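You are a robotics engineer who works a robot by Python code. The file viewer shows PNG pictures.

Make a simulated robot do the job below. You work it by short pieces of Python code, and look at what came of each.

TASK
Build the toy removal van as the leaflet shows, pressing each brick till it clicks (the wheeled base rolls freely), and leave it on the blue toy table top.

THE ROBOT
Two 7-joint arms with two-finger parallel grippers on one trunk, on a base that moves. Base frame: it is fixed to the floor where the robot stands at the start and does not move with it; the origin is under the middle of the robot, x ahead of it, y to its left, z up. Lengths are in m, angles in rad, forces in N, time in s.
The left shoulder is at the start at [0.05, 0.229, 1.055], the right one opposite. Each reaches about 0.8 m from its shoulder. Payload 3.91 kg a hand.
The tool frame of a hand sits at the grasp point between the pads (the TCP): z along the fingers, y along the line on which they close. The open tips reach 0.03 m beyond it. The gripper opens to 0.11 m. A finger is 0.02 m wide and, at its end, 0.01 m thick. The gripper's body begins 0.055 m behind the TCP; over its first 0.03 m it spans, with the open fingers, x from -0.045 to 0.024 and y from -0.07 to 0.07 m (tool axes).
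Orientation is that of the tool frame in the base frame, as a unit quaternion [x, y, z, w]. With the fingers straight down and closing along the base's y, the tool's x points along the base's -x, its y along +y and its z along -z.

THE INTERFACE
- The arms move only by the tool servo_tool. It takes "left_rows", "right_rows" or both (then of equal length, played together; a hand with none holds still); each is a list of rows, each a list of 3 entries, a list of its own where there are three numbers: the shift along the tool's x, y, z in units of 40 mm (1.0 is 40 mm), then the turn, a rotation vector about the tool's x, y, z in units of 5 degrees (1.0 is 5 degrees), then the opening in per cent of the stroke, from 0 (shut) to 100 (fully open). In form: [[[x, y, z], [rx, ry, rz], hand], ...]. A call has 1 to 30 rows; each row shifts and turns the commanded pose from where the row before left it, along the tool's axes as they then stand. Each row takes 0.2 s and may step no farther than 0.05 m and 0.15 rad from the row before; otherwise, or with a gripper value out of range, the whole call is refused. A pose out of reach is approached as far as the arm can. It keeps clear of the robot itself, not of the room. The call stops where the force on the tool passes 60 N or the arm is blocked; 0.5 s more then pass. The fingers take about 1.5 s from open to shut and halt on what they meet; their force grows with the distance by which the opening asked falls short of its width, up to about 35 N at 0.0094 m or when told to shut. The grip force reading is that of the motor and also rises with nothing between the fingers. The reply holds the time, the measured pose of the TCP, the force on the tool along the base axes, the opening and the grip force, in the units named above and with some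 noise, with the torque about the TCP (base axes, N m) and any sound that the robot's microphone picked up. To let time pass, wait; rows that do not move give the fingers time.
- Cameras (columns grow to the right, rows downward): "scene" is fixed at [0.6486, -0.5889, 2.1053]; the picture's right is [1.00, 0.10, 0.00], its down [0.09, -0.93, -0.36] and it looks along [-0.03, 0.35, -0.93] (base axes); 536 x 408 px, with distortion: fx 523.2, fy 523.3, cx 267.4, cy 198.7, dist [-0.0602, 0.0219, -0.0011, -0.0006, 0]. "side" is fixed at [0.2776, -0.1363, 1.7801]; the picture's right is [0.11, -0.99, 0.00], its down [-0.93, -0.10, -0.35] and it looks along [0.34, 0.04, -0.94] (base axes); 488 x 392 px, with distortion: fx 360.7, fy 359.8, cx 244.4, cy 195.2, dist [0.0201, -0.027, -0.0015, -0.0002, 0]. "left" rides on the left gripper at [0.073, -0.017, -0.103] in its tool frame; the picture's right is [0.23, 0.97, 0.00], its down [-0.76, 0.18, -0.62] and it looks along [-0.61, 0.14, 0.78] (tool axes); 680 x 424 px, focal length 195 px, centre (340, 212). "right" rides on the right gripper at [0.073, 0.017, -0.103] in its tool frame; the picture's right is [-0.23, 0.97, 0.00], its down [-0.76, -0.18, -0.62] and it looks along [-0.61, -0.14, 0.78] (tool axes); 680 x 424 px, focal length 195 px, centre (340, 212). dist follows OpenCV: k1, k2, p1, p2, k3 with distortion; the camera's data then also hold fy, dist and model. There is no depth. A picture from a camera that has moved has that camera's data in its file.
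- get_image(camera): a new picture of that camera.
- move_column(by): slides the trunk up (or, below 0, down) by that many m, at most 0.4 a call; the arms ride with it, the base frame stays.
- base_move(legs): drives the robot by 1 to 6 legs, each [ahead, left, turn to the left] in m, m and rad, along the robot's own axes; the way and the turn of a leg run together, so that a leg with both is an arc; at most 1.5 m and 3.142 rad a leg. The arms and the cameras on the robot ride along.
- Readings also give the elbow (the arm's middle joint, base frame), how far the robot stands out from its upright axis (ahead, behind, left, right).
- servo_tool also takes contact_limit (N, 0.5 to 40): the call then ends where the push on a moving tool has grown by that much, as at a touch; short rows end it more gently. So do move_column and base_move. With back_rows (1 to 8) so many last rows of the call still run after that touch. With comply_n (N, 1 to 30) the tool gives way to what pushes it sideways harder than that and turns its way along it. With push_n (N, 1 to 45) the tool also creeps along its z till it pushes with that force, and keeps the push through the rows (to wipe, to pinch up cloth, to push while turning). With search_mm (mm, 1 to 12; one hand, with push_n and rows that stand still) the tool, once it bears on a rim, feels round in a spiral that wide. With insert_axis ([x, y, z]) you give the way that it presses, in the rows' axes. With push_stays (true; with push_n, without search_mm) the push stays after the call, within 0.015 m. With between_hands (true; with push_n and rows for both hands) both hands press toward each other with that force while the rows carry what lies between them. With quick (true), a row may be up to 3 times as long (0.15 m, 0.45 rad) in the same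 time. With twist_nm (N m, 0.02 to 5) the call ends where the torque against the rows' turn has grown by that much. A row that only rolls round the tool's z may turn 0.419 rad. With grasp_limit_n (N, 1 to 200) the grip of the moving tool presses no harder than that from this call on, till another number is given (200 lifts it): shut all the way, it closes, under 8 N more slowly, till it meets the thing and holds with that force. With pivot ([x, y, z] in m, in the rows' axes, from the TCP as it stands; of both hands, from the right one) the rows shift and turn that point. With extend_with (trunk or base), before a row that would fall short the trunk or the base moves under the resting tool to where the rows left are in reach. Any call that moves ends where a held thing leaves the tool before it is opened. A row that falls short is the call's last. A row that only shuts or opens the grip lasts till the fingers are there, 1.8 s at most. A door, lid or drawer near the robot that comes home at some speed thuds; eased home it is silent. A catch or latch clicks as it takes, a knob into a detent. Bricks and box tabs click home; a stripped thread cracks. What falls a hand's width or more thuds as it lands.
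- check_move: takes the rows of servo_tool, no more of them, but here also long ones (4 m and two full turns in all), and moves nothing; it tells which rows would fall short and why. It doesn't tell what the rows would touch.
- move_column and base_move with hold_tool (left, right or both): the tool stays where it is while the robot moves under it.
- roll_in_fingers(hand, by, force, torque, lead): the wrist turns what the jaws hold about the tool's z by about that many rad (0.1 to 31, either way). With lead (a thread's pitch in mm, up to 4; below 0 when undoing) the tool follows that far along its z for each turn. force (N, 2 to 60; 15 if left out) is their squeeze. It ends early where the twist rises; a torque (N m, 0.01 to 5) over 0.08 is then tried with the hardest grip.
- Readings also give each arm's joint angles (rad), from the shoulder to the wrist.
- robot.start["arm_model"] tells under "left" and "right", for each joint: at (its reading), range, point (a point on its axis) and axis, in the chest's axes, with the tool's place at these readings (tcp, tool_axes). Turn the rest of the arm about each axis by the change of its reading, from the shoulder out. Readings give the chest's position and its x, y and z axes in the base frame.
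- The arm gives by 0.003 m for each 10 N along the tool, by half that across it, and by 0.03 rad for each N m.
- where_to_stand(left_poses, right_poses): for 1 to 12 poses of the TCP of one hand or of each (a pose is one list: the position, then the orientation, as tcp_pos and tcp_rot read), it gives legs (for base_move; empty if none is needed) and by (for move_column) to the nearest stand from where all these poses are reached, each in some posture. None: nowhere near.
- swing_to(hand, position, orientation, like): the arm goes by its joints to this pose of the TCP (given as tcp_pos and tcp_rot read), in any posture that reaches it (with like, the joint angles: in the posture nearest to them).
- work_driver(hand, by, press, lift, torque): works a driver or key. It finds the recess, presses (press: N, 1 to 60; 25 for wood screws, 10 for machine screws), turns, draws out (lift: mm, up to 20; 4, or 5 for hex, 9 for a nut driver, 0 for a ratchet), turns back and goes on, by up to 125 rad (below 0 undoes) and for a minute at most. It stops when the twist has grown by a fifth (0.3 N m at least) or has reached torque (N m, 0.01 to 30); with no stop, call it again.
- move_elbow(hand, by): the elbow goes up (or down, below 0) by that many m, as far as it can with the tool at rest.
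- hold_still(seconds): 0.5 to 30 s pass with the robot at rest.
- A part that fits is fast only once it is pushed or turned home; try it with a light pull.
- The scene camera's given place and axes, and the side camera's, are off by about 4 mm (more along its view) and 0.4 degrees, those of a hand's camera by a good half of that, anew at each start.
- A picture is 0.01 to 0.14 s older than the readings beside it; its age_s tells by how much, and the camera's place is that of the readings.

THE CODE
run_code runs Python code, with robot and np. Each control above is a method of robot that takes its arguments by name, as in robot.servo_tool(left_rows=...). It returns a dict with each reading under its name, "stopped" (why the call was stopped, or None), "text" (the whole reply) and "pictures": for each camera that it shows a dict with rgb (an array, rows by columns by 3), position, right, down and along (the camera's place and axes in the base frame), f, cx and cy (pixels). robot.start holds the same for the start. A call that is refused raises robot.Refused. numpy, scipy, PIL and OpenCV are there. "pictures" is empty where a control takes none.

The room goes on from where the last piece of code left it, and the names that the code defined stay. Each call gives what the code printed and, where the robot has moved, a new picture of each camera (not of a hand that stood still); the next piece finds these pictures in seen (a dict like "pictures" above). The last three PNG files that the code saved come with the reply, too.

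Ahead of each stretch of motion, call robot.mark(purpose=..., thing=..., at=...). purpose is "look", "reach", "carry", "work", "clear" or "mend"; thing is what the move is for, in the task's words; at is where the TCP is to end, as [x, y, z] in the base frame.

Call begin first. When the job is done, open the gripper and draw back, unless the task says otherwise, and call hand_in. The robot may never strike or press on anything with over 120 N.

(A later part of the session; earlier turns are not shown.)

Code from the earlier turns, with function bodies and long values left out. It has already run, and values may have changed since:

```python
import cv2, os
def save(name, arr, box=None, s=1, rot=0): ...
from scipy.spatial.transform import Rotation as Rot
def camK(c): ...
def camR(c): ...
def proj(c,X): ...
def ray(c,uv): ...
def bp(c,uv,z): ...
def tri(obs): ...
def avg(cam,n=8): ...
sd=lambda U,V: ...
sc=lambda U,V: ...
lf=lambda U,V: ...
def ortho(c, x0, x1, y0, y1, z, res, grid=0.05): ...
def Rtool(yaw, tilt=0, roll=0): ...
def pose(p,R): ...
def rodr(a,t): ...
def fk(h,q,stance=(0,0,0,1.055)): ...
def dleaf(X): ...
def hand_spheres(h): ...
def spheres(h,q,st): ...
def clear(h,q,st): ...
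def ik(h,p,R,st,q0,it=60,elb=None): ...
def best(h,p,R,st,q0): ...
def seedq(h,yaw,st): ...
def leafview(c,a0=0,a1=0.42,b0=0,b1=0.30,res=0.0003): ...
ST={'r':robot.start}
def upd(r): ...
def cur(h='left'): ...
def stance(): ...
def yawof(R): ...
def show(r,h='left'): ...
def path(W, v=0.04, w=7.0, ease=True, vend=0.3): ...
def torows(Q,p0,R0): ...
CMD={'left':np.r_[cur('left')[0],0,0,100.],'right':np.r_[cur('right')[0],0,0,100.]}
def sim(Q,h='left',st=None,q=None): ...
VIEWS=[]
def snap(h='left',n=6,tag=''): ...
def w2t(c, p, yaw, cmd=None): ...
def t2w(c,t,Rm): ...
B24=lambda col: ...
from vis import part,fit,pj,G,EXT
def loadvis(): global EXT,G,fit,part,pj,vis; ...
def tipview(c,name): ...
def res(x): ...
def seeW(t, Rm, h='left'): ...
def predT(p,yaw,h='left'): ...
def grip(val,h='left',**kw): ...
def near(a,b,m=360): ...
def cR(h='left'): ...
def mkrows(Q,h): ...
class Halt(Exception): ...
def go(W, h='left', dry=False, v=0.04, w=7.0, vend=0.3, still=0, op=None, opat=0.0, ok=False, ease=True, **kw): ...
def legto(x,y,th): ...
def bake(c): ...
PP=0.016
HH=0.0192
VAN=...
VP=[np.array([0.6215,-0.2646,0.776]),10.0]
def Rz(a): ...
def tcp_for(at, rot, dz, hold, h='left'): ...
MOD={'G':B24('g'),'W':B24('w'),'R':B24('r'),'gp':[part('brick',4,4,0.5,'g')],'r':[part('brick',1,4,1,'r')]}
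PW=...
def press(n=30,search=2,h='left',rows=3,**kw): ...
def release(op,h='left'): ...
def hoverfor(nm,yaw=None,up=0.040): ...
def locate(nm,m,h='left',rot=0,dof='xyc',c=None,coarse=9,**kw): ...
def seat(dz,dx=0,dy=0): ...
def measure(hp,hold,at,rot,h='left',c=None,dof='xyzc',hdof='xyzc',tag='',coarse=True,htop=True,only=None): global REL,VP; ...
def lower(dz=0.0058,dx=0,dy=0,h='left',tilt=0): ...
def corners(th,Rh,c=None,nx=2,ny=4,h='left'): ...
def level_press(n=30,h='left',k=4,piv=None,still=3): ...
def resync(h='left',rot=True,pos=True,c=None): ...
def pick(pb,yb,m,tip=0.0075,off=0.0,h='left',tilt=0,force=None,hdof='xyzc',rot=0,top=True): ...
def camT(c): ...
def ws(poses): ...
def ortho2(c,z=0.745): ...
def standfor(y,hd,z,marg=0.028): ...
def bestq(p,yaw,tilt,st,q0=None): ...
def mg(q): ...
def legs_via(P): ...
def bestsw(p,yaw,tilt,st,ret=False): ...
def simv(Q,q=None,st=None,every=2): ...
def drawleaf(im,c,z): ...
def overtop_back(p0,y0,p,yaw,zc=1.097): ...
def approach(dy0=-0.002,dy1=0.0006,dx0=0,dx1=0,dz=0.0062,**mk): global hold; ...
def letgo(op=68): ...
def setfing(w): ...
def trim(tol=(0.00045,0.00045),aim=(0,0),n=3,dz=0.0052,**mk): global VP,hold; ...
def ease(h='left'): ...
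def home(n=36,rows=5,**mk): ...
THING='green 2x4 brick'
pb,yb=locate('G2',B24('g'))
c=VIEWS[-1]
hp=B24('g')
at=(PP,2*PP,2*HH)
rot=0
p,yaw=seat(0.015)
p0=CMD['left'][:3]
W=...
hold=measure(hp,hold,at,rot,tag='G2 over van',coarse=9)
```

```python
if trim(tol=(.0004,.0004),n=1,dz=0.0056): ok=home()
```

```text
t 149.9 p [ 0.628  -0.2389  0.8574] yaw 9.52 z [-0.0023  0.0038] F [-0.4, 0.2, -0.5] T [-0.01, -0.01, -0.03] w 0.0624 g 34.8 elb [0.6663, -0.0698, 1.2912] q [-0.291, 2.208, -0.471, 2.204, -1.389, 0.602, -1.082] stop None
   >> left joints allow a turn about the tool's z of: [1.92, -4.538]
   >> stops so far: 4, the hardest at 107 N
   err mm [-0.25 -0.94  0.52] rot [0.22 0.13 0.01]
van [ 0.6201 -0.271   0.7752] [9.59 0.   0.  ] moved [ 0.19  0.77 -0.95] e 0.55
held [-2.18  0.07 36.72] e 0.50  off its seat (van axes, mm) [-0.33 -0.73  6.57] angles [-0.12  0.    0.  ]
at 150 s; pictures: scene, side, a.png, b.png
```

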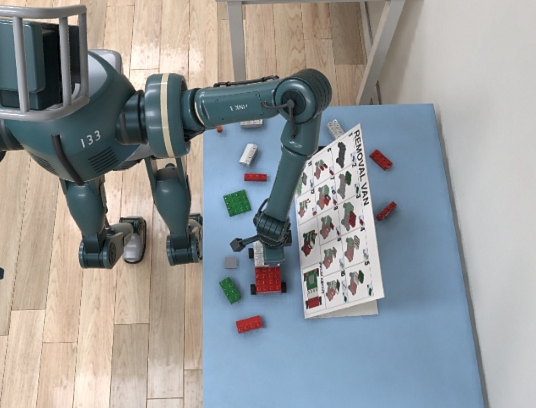

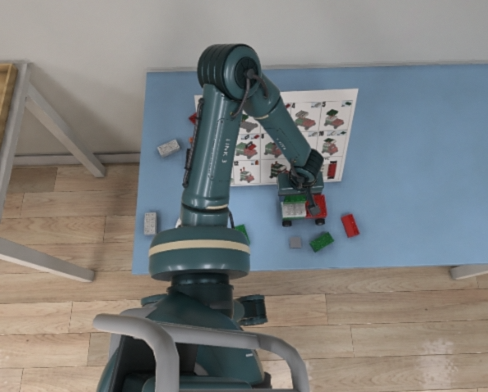

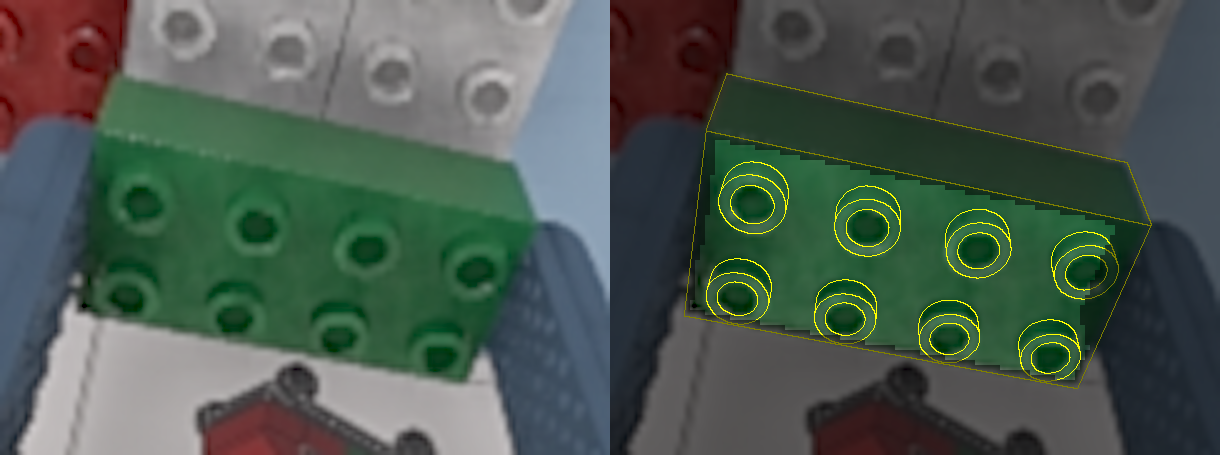

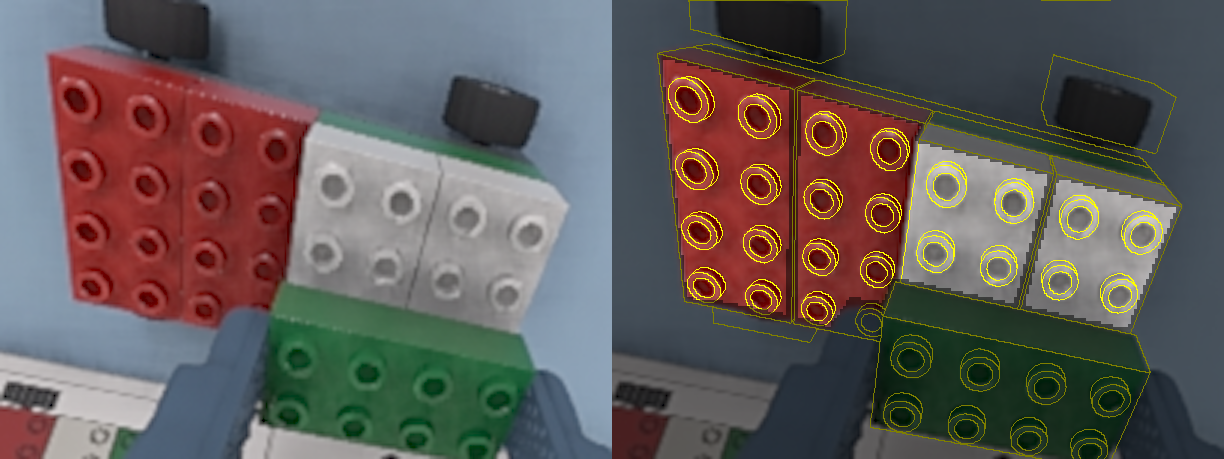

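```python
VP[0]=np.array([0.6199,-0.2712,0.7758])
if trim(tol=(.00045,.00045),n=2,dz=0.0054): ok=home()
```

```text
t 150.3 p [ 0.6289 -0.2379  0.8551] yaw 9.52 z [-0.0022  0.0018] F [0.9, 0.8, -0.3] T [0.05, 0.01, 0.0] w 0.0624 g 35.4 elb [0.6652, -0.0678, 1.2926] q [-0.295, 2.206, -0.469, 2.204, -1.393, 0.6, -1.08] stop None
   >> left joints allow a turn about the tool's z of: [1.92, -4.538]
   >> stops so far: 4, the hardest at 107 N
   err mm [ 0.69 -0.48 -1.22] rot [0.1  0.12 0.01]
van [ 0.6201 -0.2703  0.7756] [9.57 0.   0.  ] moved [ 0.18  0.87 -0.17] e 0.54
held [-2.2   0.08 36.76] e 0.50  off its seat (van axes, mm) [-0.31 -0.82  5.54] angles [-0.1  0.   0. ]
t 150.8 p [ 0.6294 -0.2387  0.8557] yaw 9.52 z [-0.0022  0.0018] F [-0.3, 0.3, -0.5] T [0.01, -0.03, 0.03] w 0.0624 g 34.1 elb [0.6635, -0.0703, 1.2918] q [-0.298, 2.204, -0.468, 2.203, -1.396, 0.599, -1.077] stop None
   >> left joints allow a turn about the tool's z of: [1.92, -4.538]
   >> stops so far: 4, the hardest at 107 N
   err mm [ 1.11 -1.7  -0.57] rot [0.1  0.12 0.01]
van [ 0.6202 -0.2699  0.7765] [9.58 0.   0.  ] moved [0.22 0.86 0.79] e 0.54
held [-2.2   0.08 36.75] e 0.50  off its seat (van axes, mm) [-0.35 -0.82  4.61] angles [-0.09  0.    0.  ]
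at 151 s; pictures: scene, side, a.png, b.png
```

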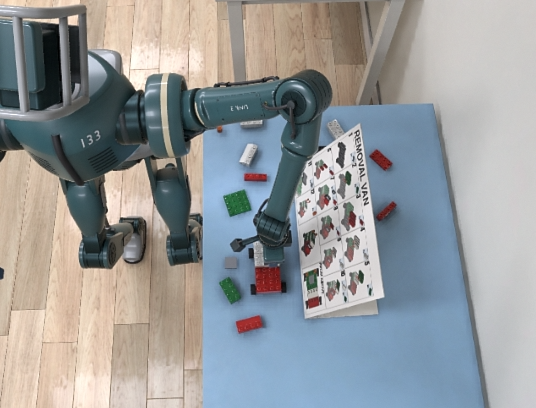

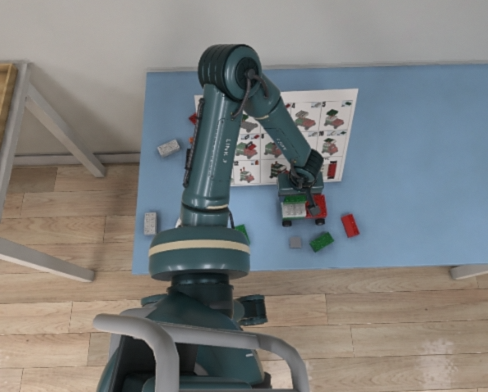

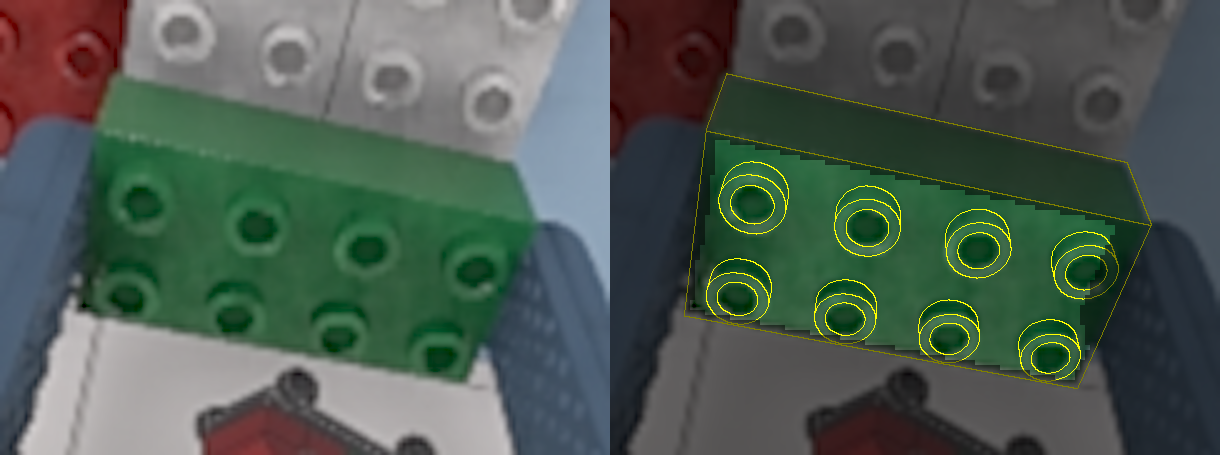

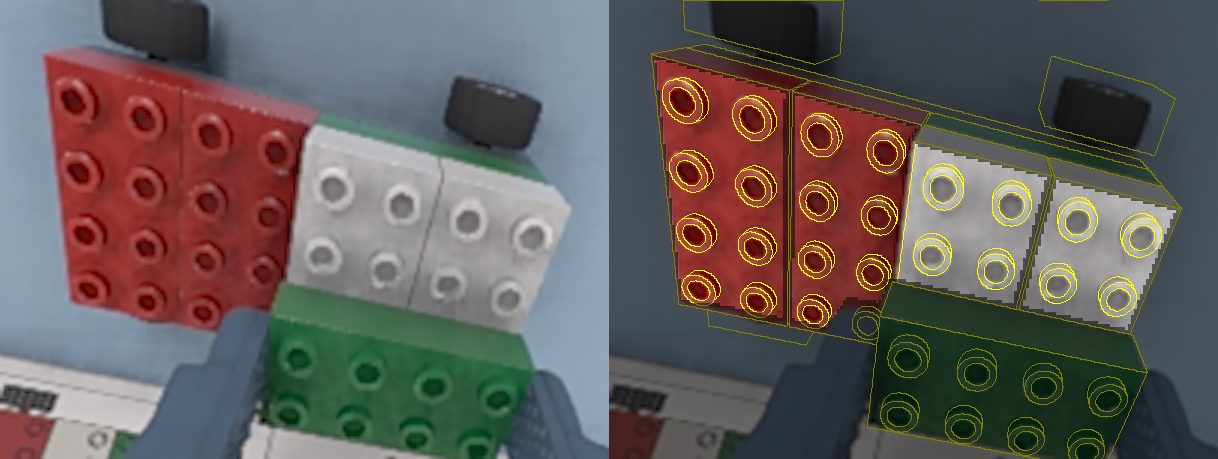

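```python
def trim(tol=(0.00045,0.00045),aim=(0,0),n=3,dz=0.0054,gain=0.8,**mk):
    global hold,VP
    for i in range(n+1):
        e=np.array([aim[0]-REL[0],aim[1]-REL[1],dz-REL[2]])
        if abs(e[0])<tol[0] and abs(e[1])<tol[1]: return True
        if i==n: return False
        e[:2]*=gain; e[2]=e[2]*0.7 if abs(e[2])>0.0005 else 0
        p=CMD['left'][:3]+Rz(VP[1]).apply(e)
        _,yaw=seat(dz,*aim); yaw=near(yaw,CMD['left'][3])
        if abs(yaw-CMD['left'][3])<0.25: yaw=CMD['left'][3]
        robot.mark(purpose='carry',thing=THING,at=list(p))
        go([(*p,yaw)],v=0.002,ease=False)
        hold=measure(hp,hold,at,rot,tag=THING+' trim',coarse=3,**mk)
if trim(tol=(.00045,.00045),n=2): ok=home()
```

```text
t 151.3 p [ 0.6287 -0.2374  0.8548] yaw 9.52 z [-0.0022  0.0018] F [0.5, 0.1, -0.7] T [0.03, 0.04, -0.01] w 0.0624 g 34.9 elb [0.6641, -0.0676, 1.292] q [-0.297, 2.204, -0.473, 2.204, -1.398, 0.597, -1.077] stop None
   >> left joints allow a turn about the tool's z of: [1.92, -4.538]
   >> stops so far: 4, the hardest at 107 N
   err mm [ 0.24 -1.1  -2.02] rot [0.1  0.12 0.01]
van [ 0.6205 -0.2701  0.777 ] [9.56 0.   0.  ] moved [ 0.26 -0.16  0.5 ] e 0.54
held [-2.2   0.08 36.76] e 0.50  off its seat (van axes, mm) [-0.31  0.04  4.66] angles [-0.07  0.    0.  ]
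t 152.6 p [ 0.6304 -0.2401  0.8494] yaw 9.52 z [ 0.0042 -0.0017] F [3.8, 0.2, 33.2] T [0.22, 0.05, 0.02] w 0.0624 g 34.6 elb [0.667, -0.0741, 1.2859] q [-0.335, 2.19, -0.443, 2.189, -1.428, 0.595, -1.049] stop None
   >> left joints allow a turn about the tool's z of: [1.92, -4.538]
   >> stops so far: 4, the hardest at 107 N
   moved mm [ 1.7 -2.7 -5.4] [2.11, 0.1, 21.17]
van [ 0.6217 -0.2728  0.7761] [9.32 0.   0.  ] moved [ 1.23 -2.7  -0.94] e 0.54
held [-2.060e+00 -2.000e-02  3.637e+01] e 0.49  off its seat (van axes, mm) [-0.12 -0.06  0.59] angles [0.05 0.   0.  ]
no click
at 153 s; pictures: scene, left, side, a.png, b.png
```

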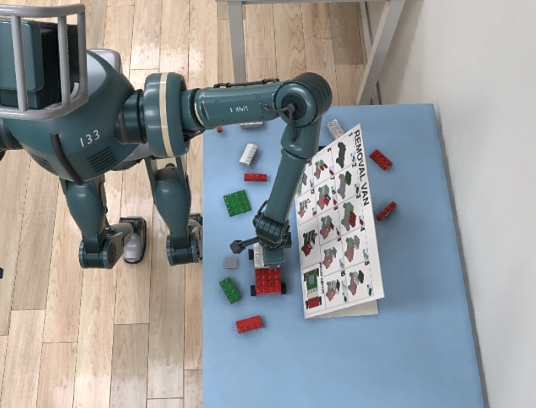

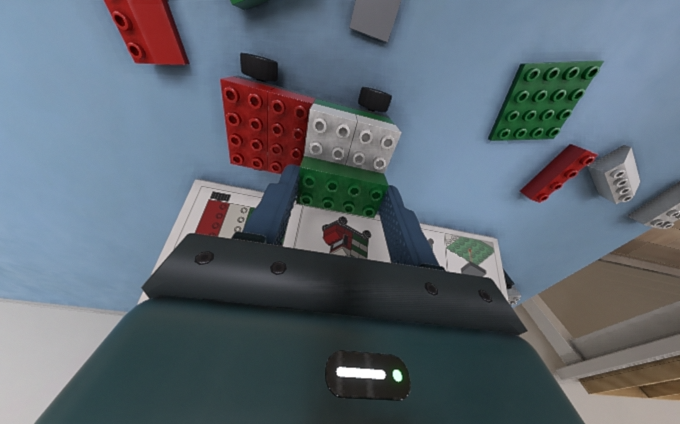

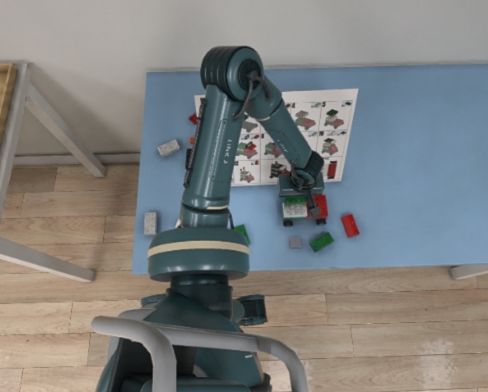

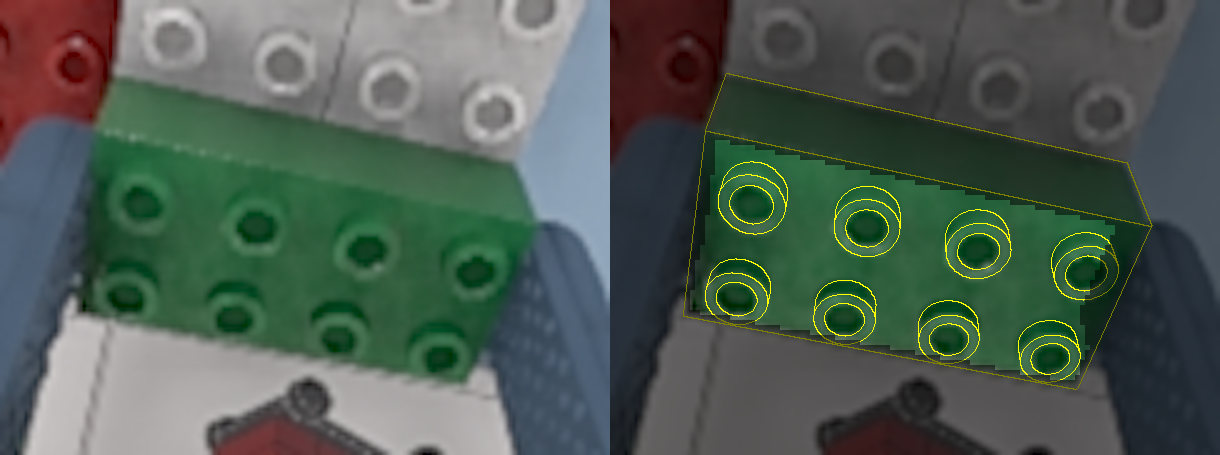

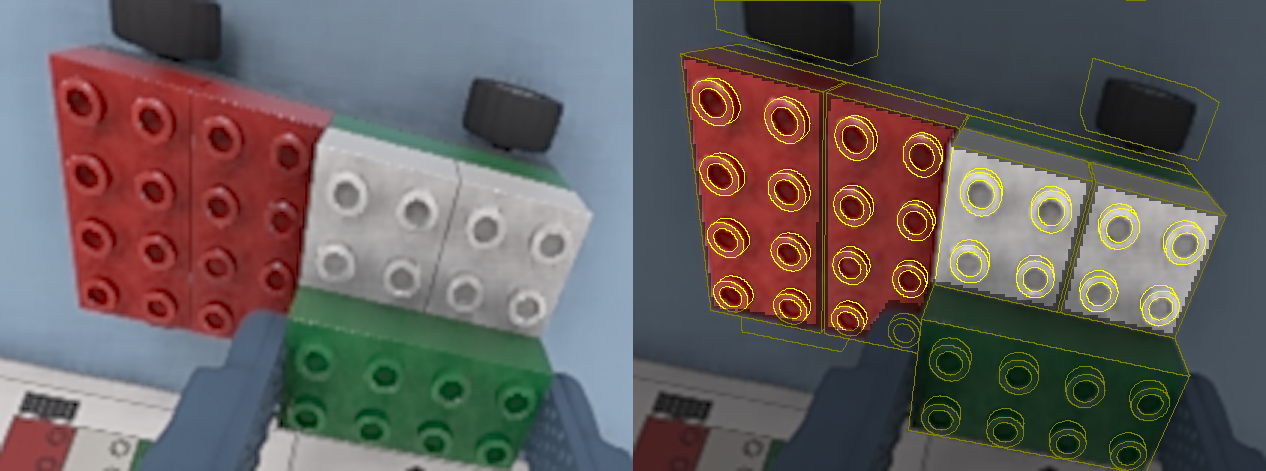

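```python
robot.mark(purpose='work',thing=THING,at=list(cur()[0]))
r=press(42,0,rows=4); print('click' in r['text'])
_=measure(hp,hold,at,rot,tag=THING+' pressed',coarse=4)
```

```text
t 153.5 p [ 0.6294 -0.2419  0.8501] yaw 9.52 z [ 0.0126 -0.007 ] F [5.2, -0.5, 40.6] T [0.09, -0.09, 0.01] w 0.0624 g 35.0 elb [0.6688, -0.0725, 1.2869] q [-0.34, 2.194, -0.443, 2.192, -1.449, 0.586, -1.031] stop None
   >> left joints allow a turn about the tool's z of: [1.92, -4.538]
   >> stops so far: 4, the hardest at 107 N
   moved mm [-1.  -1.8  0.7] [4.42, 0.56, 39.07]
False
van [ 0.6207 -0.2745  0.777 ] [9.28 0.   0.  ] moved [-0.98 -1.7   0.91] e 0.58
held [-2.31 -0.04 35.77] e 0.49  off its seat (van axes, mm) [ 0.08 -0.16  0.97] angles [-0.19  0.    0.  ]
at 154 s; pictures: scene, side, a.png, b.png
```

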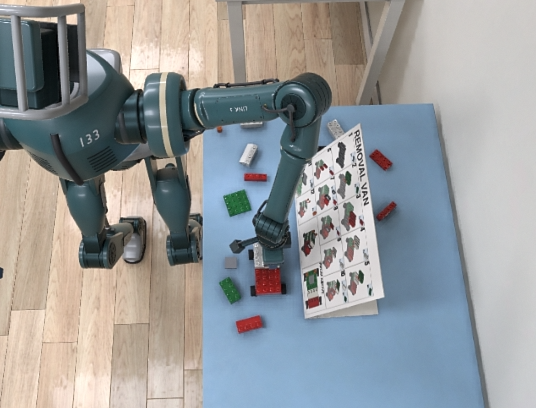

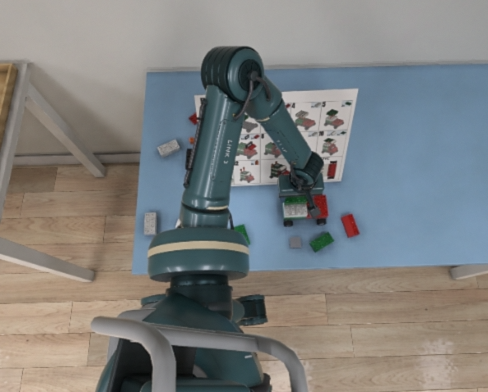

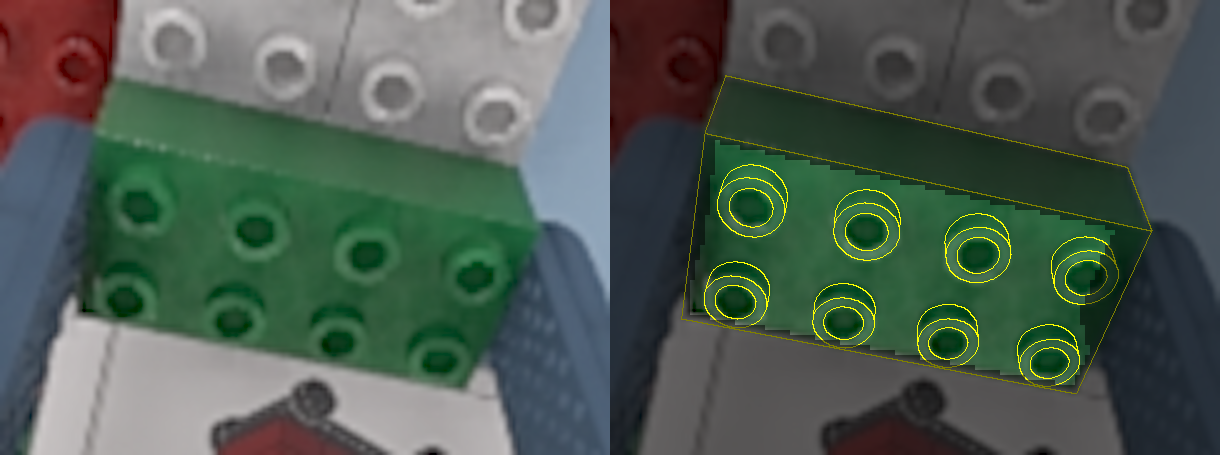

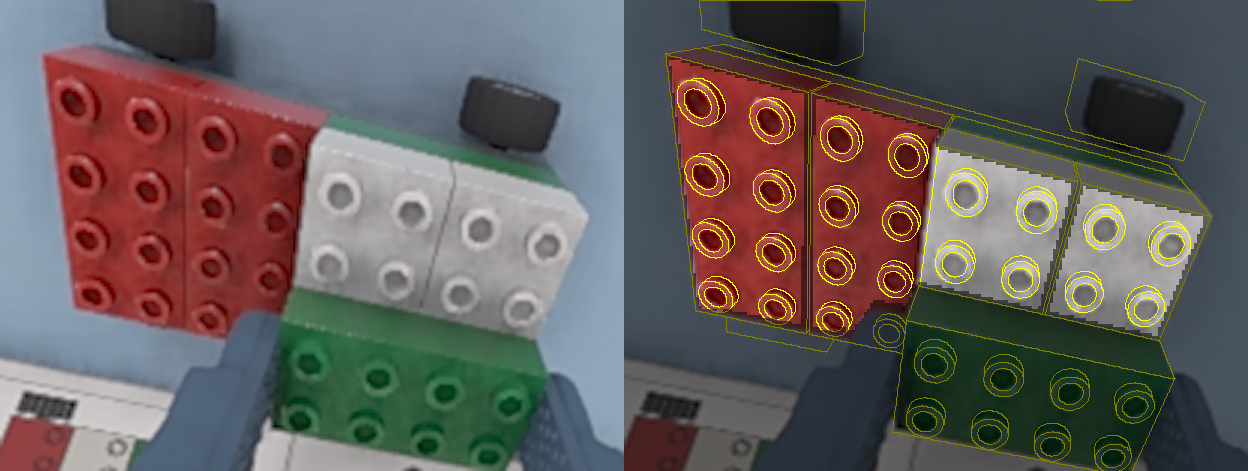

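```python
print(r['text'][-900:])
c=snap('left',tag='G2 check')
tv,Rv=predT(VP[0],VP[1],'left')
th,Rh,e1=fit(c,hp,*hold,'xyzabc',out='a.png',coarse=False,top=True)
tv,Rv,e2=fit(c,VAN,tv,Rv,'xyzabc',front=[(hp,th,Rh)],out='b.png',coarse=False,top=True)
print(np.round((Rv.T@(th-tv)-np.array(at))*1000,2), np.round(Rot.from_matrix(Rv.T@Rh).as_euler('ZYX',degrees=True),2),e1,e2, seeW(th,Rh,'left'),seeW(tv,Rv,'left'))
```

```text
6, 39.07]
left_torque: [0.09, -0.09, 0.01]
left_width: 0.0624
left_grip_force: 35.0
left_joint angles: [-0.34, 2.194, -0.443, 2.192, -1.449, 0.586, -1.031]
left_elbow: [0.6688, -0.0725, 1.2869]
right_tcp_pos: [0.049, -0.4245, 1.145]
right_tcp_rot: [0.651, 0.759, 0.0, 0.002]
right_wrist_force: [0.1, -0.1, -1.0]
right_mean force: [-0.1, -0.06, -0.17]
right_torque: [0.01, -0.01, 0.0]
right_width: 0.11
right_grip_force: 0.1
right_joint angles: [1.847, 0.754, -1.211, 1.888, -1.175, 2.009, -1.88]
right_elbow: [-0.2115, -0.365, 1.2005]
left joints allow a turn about the tool's z of: [1.92, -4.538]
trunk travel left (down, up): [-0.348, 0.155]
robot x, y, heading: [0.1727, -0.0264, -1.416]
stands out: [0.42, 0.295, 0.553, 0.498]
chest position: [0.1668, -0.0234, 1.1273]
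chest axes: [[0.1522, -0.9883, 0.0019], [0.9883, 0.1522, 0.0024], [-0.0026, 0.0015, 1.0]]
stops so far: 4, the hardest at 107 N
[ 0.71 -0.01 -0.47] [-0.27 -0.85 -0.45] 0.484197199344635 0.5248843431472778 (array([ 0.6316427 , -0.24021495,  0.81613295]), array([ 9.32872218, -0.24340778,  0.47277781])) (array([ 0.62000744, -0.27400907,  0.77786505]), array([9.6156235 , 0.60547085, 0.92747298]))
at 154 s; pictures: a.png, b.png
```

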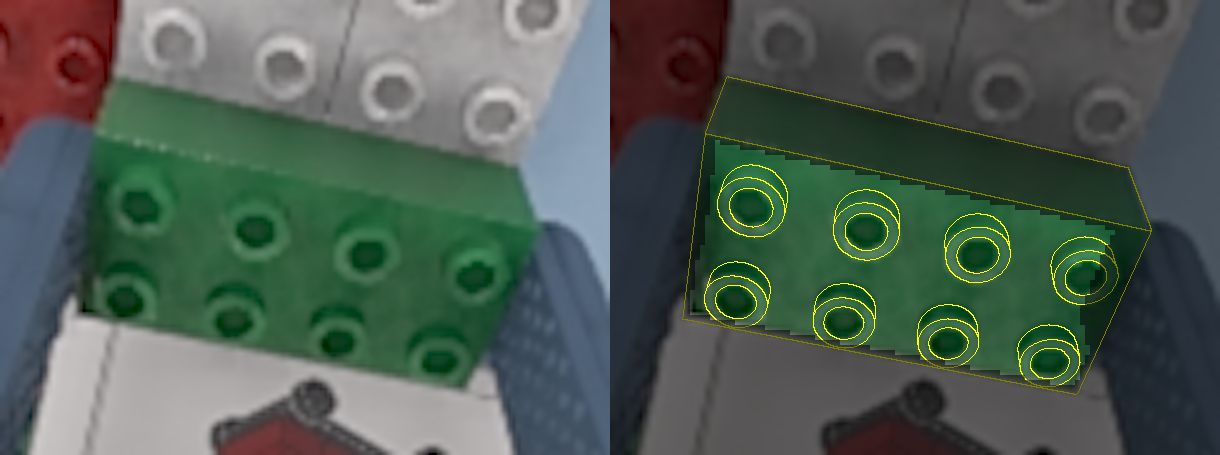

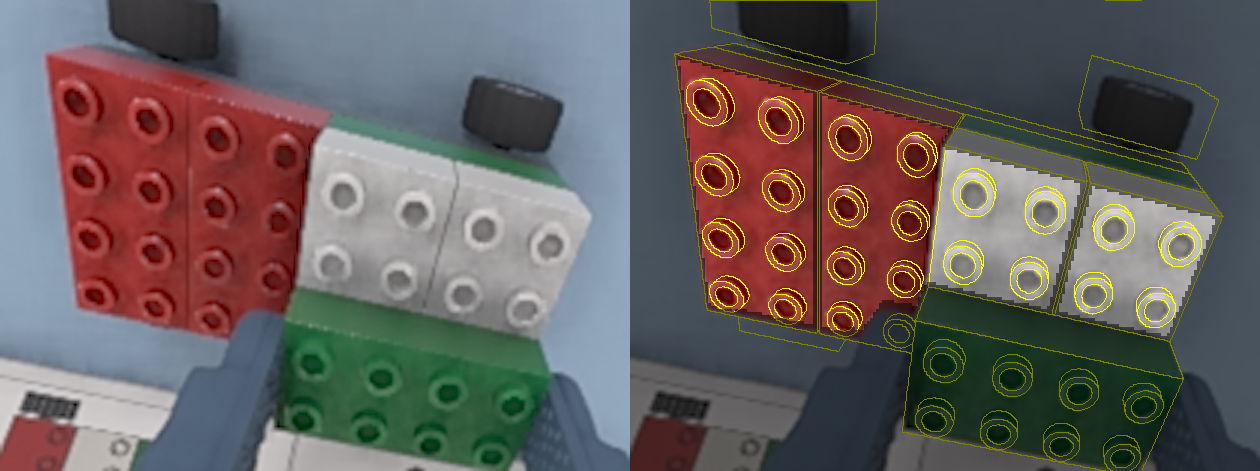

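```python
robot.mark(purpose='work',thing=THING,at=list(cur()[0]))
r=level_press(38); print('click' in r['text'])
_=measure(hp,hold,at,rot,tag=THING+' pressed',coarse=4)
```

```text
t 155.1 p [ 0.6285 -0.2411  0.8494] yaw 9.40 z [ 0.0103 -0.0032] F [4.8, 0.4, 37.4] T [-0.04, -0.15, 0.03] w 0.0624 g 34.5 elb [0.6702, -0.0757, 1.2854] q [-0.342, 2.189, -0.438, 2.187, -1.438, 0.595, -1.042] stop None
   >> left joints allow a turn about the tool's z of: [1.92, -4.712]
   >> stops so far: 4, the hardest at 107 N
   moved mm [-0.9  0.8 -0.7] [4.12, 0.6, 37.41]
False
van [ 0.6201 -0.2738  0.7772] [9.51 0.   0.  ] moved [-0.6   0.64  0.22] e 0.53
held [-2.480e+00  3.000e-02  3.585e+01] e 0.48  off its seat (van axes, mm) [ 0.45 -0.12  0.01] angles [-0.25 -0.55 -0.27]
at 155 s; pictures: scene, side, a.png, b.png
```

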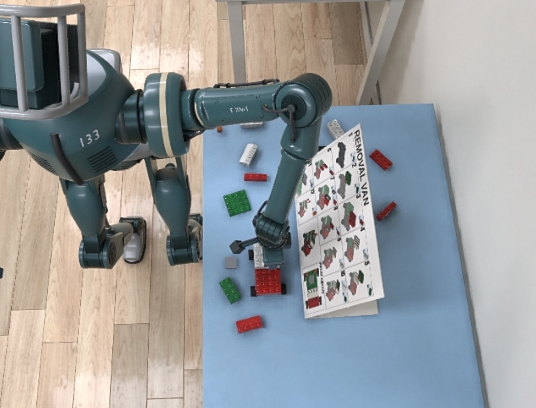

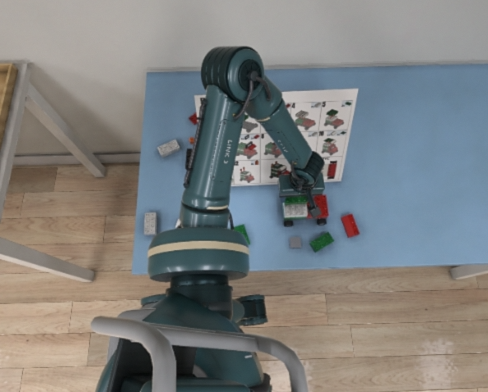

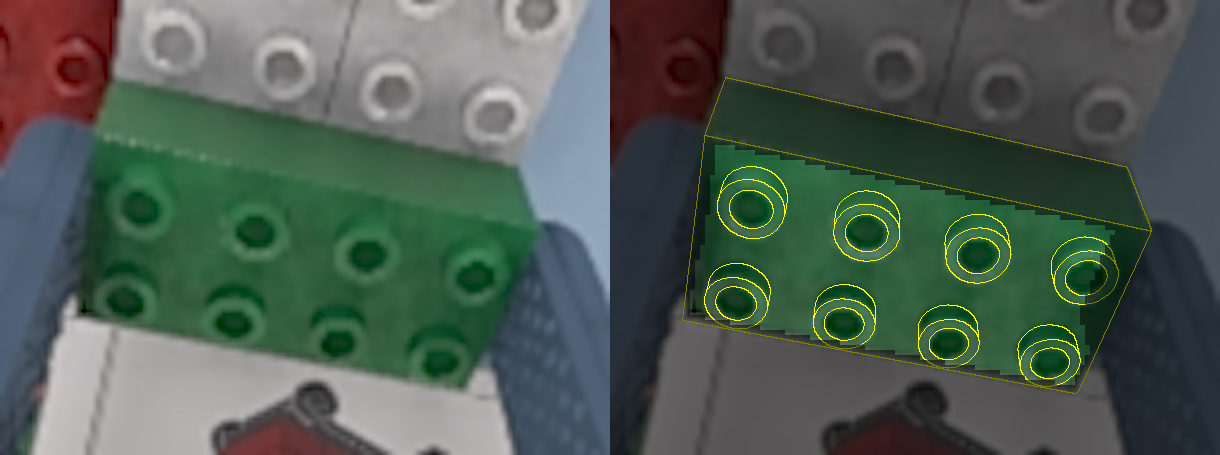

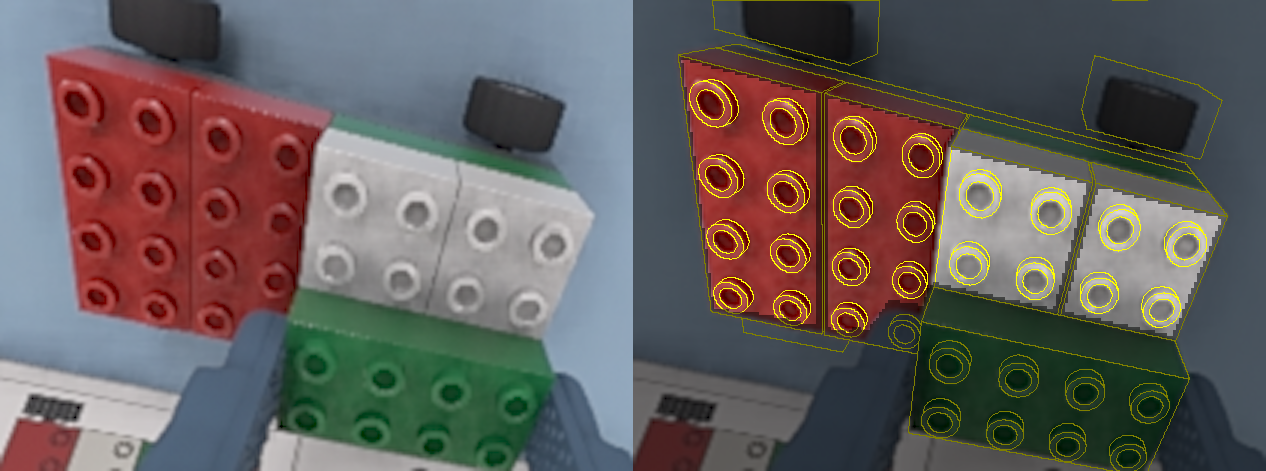

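```python
x=robot.get_image(camera='left'); print(x['text'][:600])
```

```text
taken
at 155 s; pictures: none, as the robot has not moved
```

```python
r=ease(); resync(pos=True)
_=measure(hp,hold,at,rot,tag=THING+' eased',coarse=4)
p=CMD['left'][:3]+[0,0,0.004]
robot.mark(purpose='work',thing=THING,at=list(p))
r=go([(*p,CMD['left'][3])],v=0.002,ease=False,contact_limit=6,still=2,ok=True); print(r.get('left_mean force'))
c=snap('left',tag='G2 pull')
tv,Rv=predT(VP[0],VP[1],'left')
th,Rh,e1=fit(c,hp,*hold,'xyzabc',out='a.png',coarse=False,top=True)
tv,Rv,e2=fit(c,VAN,tv,Rv,'xyc',front=[(hp,th,Rh)],coarse=5,it=1,fg=False)
tv,Rv,e2=fit(c,VAN,tv,Rv,'xyzabc',front=[(hp,th,Rh)],out='b.png',coarse=False,top=True)
print(np.round((Rv.T@(th-tv)-np.array(at))*1000,2), np.round(Rot.from_matrix(Rv.T@Rh).as_euler('ZYX',degrees=True),2),e1,e2, seeW(th,Rh,'left'),seeW(tv,Rv,'left'))
```

```text
t 156.1 p [ 0.6287 -0.239   0.8503] yaw 9.40 z [-0.004  -0.0003] F [0.4, 0.9, 4.0] T [-0.2, -0.32, 0.06] w 0.0624 g 35.1 elb [0.6667, -0.07, 1.2854] q [-0.312, 2.187, -0.466, 2.196, -1.421, 0.593, -1.066] stop None
   >> left joints allow a turn about the tool's z of: [1.92, -4.712]
   >> stops so far: 4, the hardest at 107 N
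   moved mm [0.2 2.1 0.9] [0.81, 0.35, 10.02]
van [ 0.6201 -0.2727  0.776 ] [9.36 0.   0.  ] moved [-0.05  1.1  -1.2 ] e 0.54
held [-2.52  0.05 35.93] e 0.49  off its seat (van axes, mm) [ 0.39 -0.06 -0.04] angles [-0.13  0.23  0.02]
t 157.1 p [ 0.6298 -0.2366  0.8518] yaw 9.64 z [-0.0126  0.007 ] F [0.1, -0.1, -1.2] T [0.05, -0.02, 0.03] w 0.0624 g 35.1 elb [0.6672, -0.0659, 1.2875] q [-0.3, 2.187, -0.469, 2.194, -1.395, 0.609, -1.091] stop None
   >> left joints allow a turn about the tool's z of: [1.92, -4.712]
   >> stops so far: 4, the hardest at 107 N
   err mm [ 1.1  2.4 -2.5] rot [0.4  0.72 0.24]
[0.04, -0.31, -1.57]
[ 1.06  0.06 -0.86] [-0.23 -1.05 -0.26] 0.48140114545822144 0.5077529549598694 (array([ 0.63153252, -0.23832534,  0.81825375]), array([ 9.37528588, -0.72156083,  0.36884389])) (array([ 0.6197891 , -0.27241351,  0.78046594]), array([9.62164614, 0.32948381, 0.63083339]))
at 157 s; pictures: scene, left, side, a.png, b.png
```

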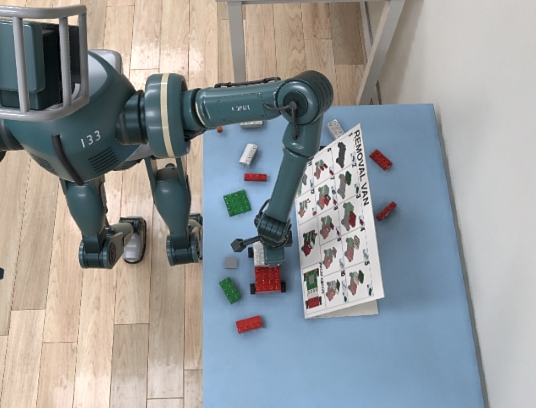

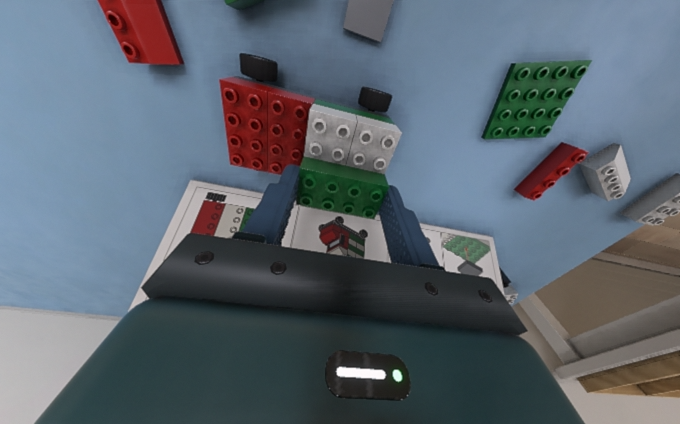

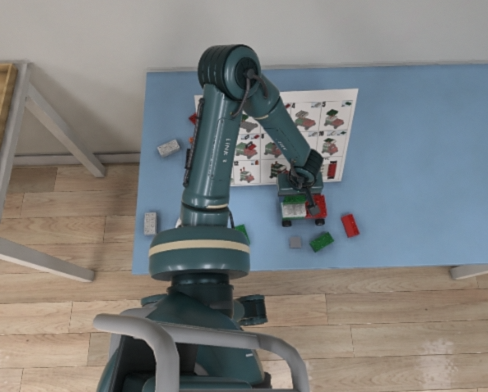

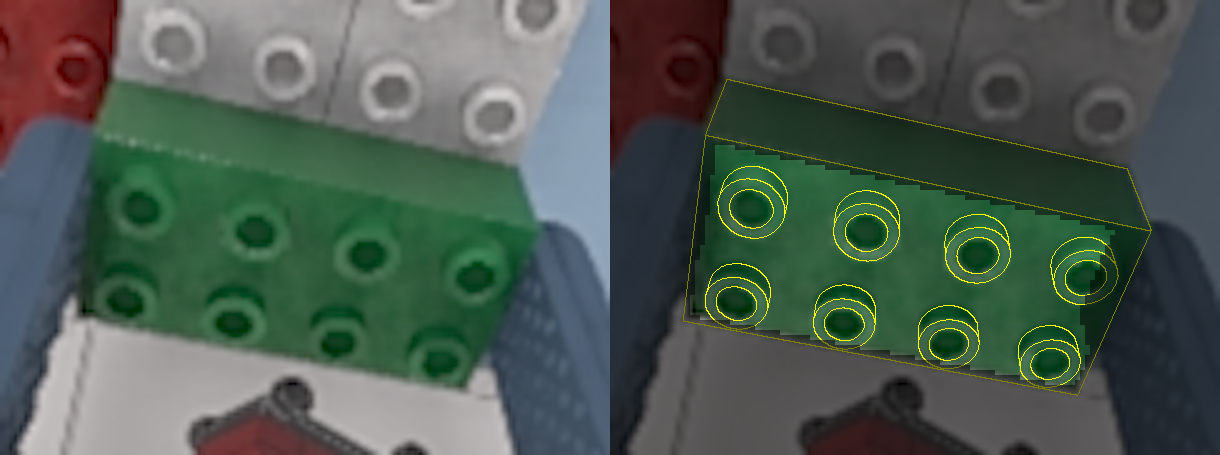

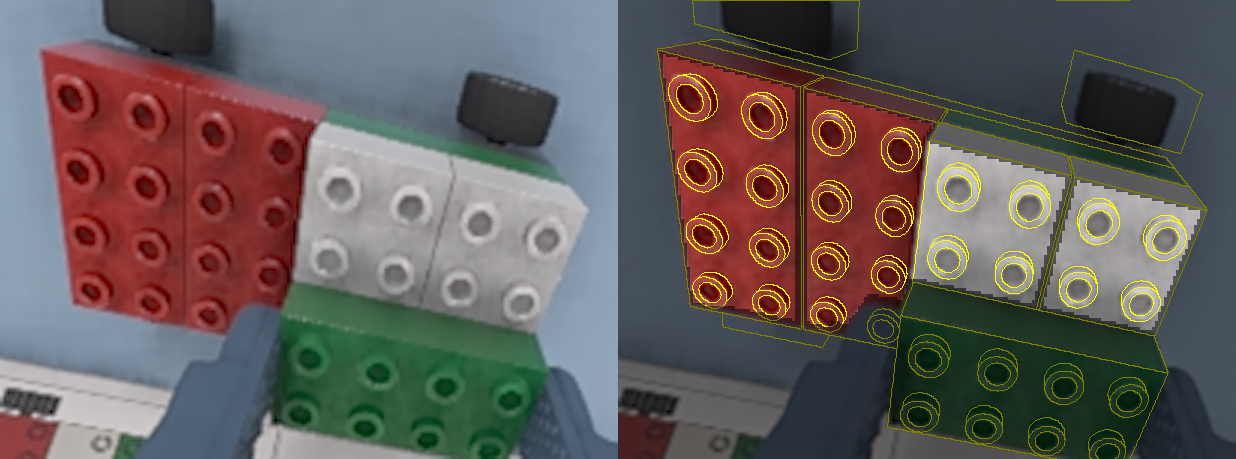

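```python
def avg(cam,n=8):
    Rr=[robot.get_image(camera=cam) for i in range(n)]
    for x in Rr:
        if x['text'].strip()!='taken': print('   PICTURE REPLY:',x['text']); ST['heard']=x['text']
    L=[x['pictures'][cam] for x in Rr]
    c=dict(L[-1]); c['rgb']=np.clip(np.mean([l['rgb'].astype(float) for l in L],0)+.5,0,255).astype(np.uint8)
    for k in ['position','right','down','along']:
        c[k]=np.mean([l[k] for l in L],0)
    c['all']=L
    return c
print(PW)
resync(c=VIEWS[-1])
p=CMD['left'][:3]+[0,0,-0.0022]
robot.mark(purpose='carry',thing='van',at=list(p))
r=go([(*p,CMD['left'][3])],v=0.002,ease=False,contact_limit=4,ok=True)
```

```text
{'G2': (0.609, -0.069, 10.0), 'G3': (0.5164, -0.1789, 7.5), 'G4': (0.5294, -0.33190000000000003, 33), 'W1': (0.625, -0.139, 103.0), 'gp': (0.5184, -0.08789999999999999, 24.7), 'r1': (np.float64(0.5607988507308922), np.float64(-0.006772183274092718), np.float64(94.60027473253608)), 'W4': (0.5314, 0.17109999999999997, 98.5), 'R1': (0.6544, 0.1371, 125.6), 'R2': (np.float64(0.9466332915074956), np.float64(0.00970429924519309), np.float64(109.69184278420397)), 'r2': (np.float64(0.9336406040692741), np.float64(-0.07086795696761457), np.float64(137.3161204242077)), 'rp': (np.float64(0.9161440549005543), np.float64(0.08763599091139224), np.float64(48.785038404084275)), 'W3': (np.float64(0.9152510197909781), np.float64(0.21306560425964363), np.float64(89.81504552077372)), 'W2': (np.float64(0.7825474206368188), np.float64(0.16231806946809305), np.float64(34.031284636541926)), 'ws': (np.float64(0.5328355985719797), np.float64(0.06288044073937783), np.float64(162.31068047916295))}
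t 158.0 p [ 0.6299 -0.238   0.8494] yaw 9.52 z [0.004  0.0003] F [-0.2, -0.4, 1.0] T [-0.14, -0.11, -0.02] w 0.0624 g 34.3 elb [0.669, -0.0702, 1.2842] q [-0.321, 2.19, -0.456, 2.197, -1.428, 0.597, -1.054] stop None
   >> left joints allow a turn about the tool's z of: [1.92, -4.538]
   >> stops so far: 4, the hardest at 107 N
   err mm [ 0.1 -1.4 -0.2] rot [ 0.02 -0.23 -0.01]
at 158 s; pictures: scene, side
```

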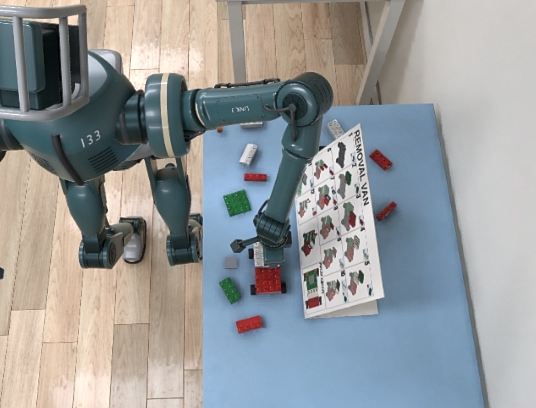

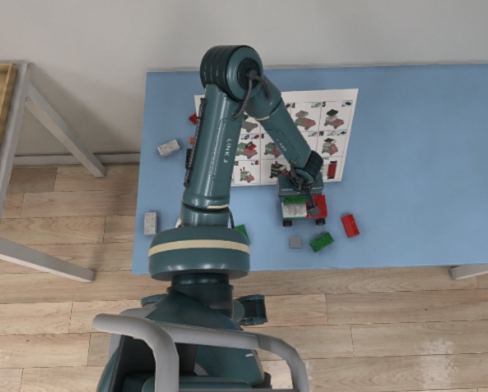

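```python
VAN.append(dict(hp[0],at=np.array(at,float),rot=rot))
release(68); resync(rot=False)
THING='green 2x4 brick'
p,yaw=hoverfor('G4'); p0=CMD['left'][:3].copy()
W=[(p0[0],p0[1],0.885,CMD['left'][3]),(0.575,-0.29,0.885,22),(p[0],p[1],p[2]+0.02,yaw),(*p,yaw)]
Q=go(W,dry=True); simv(Q)
```

```text
t 158.6 p [ 0.6295 -0.2393  0.8501] yaw 9.52 z [0.0018 0.0022] F [0.3, -0.6, 0.2] T [-0.02, 0.0, 0.04] w 0.0743 g 0.1 elb [0.669, -0.0702, 1.2842] q [-0.318, 2.192, -0.461, 2.199, -1.429, 0.595, -1.054] stop None
   >> left joints allow a turn about the tool's z of: [1.92, -4.538]
   >> stops so far: 4, the hardest at 107 N
7 rows; model (np.float64(0.096), 0, np.float64(0.0), array([-0.91,  2.51,  0.11,  2.09, -1.42,  0.47, -0.2 ]))
every row is in reach
0 [ 0.63  -0.239  0.85   9.532] q [-0.32  2.19 -0.46  2.2  -1.42  0.6  -1.06] elb [ 0.668 -0.072  1.287] cl 0.096 e 0.0000
2 [ 0.615 -0.252  0.885 12.735] q [-0.24  2.25 -0.41  2.23 -1.3   0.67 -1.03] elb [ 0.656 -0.066  1.307] cl 0.126 e 0.0000
4 [ 0.559 -0.305  0.879 25.858] q [-0.55  2.35 -0.04  2.2  -1.3   0.66 -0.56] elb [ 0.642 -0.136  1.303] cl 0.170 e 0.0000
6 [ 0.529 -0.332  0.829 33.   ] q [-0.84  2.49  0.11  2.11 -1.38  0.51 -0.25] elb [ 0.617 -0.208  1.278] cl 0.172 e 0.0000
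7 [ 0.529 -0.332  0.811 33.   ] q [-0.91  2.51  0.11  2.09 -1.42  0.47 -0.2 ] elb [ 0.614 -0.221  1.268] cl 0.167 e 0.0000
at 159 s; pictures: scene, left, side
```

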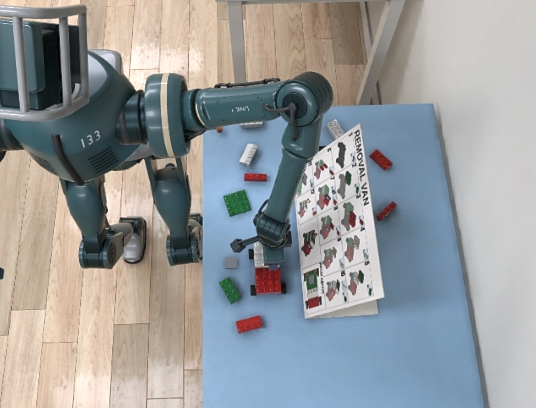

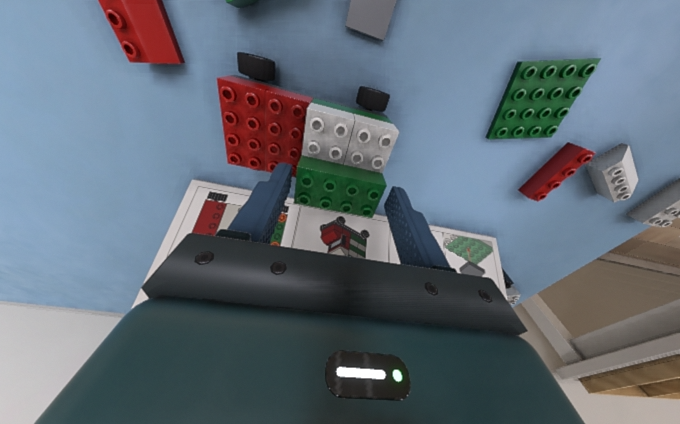

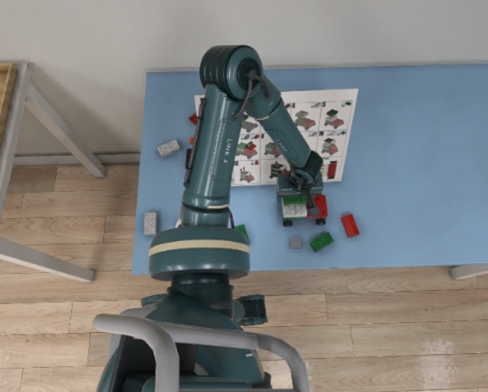

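```python
robot.mark(purpose='reach',thing=THING,at=list(p))
go(W,op=74,opat=0.3)
hp=B24('g')
pb,yb=locate('G4',hp)
```

```text
t 160.4 p [ 0.5287 -0.3295  0.81  ] yaw 32.99 z [0.0065 0.0061] F [-0.3, 0.2, -0.7] T [-0.02, 0.01, -0.03] w 0.0816 g 0.0 elb [0.6396, -0.203, 1.245] q [-0.941, 2.379, 0.216, 2.091, -1.534, 0.616, -0.155] stop None
   >> left joints allow a turn about the tool's z of: [2.793, -3.142]
   >> stops so far: 4, the hardest at 107 N
   err mm [-0.7  2.4 -1.5] rot [ 0.35 -0.37 -0.01]
G4 at [ 0.5303 -0.3364  0.7452] yaw 36.32 e 0.44 free z [ 0.5301 -0.3366  0.7458] gap 0.50
at 160 s; pictures: scene, left, side, a.png
```

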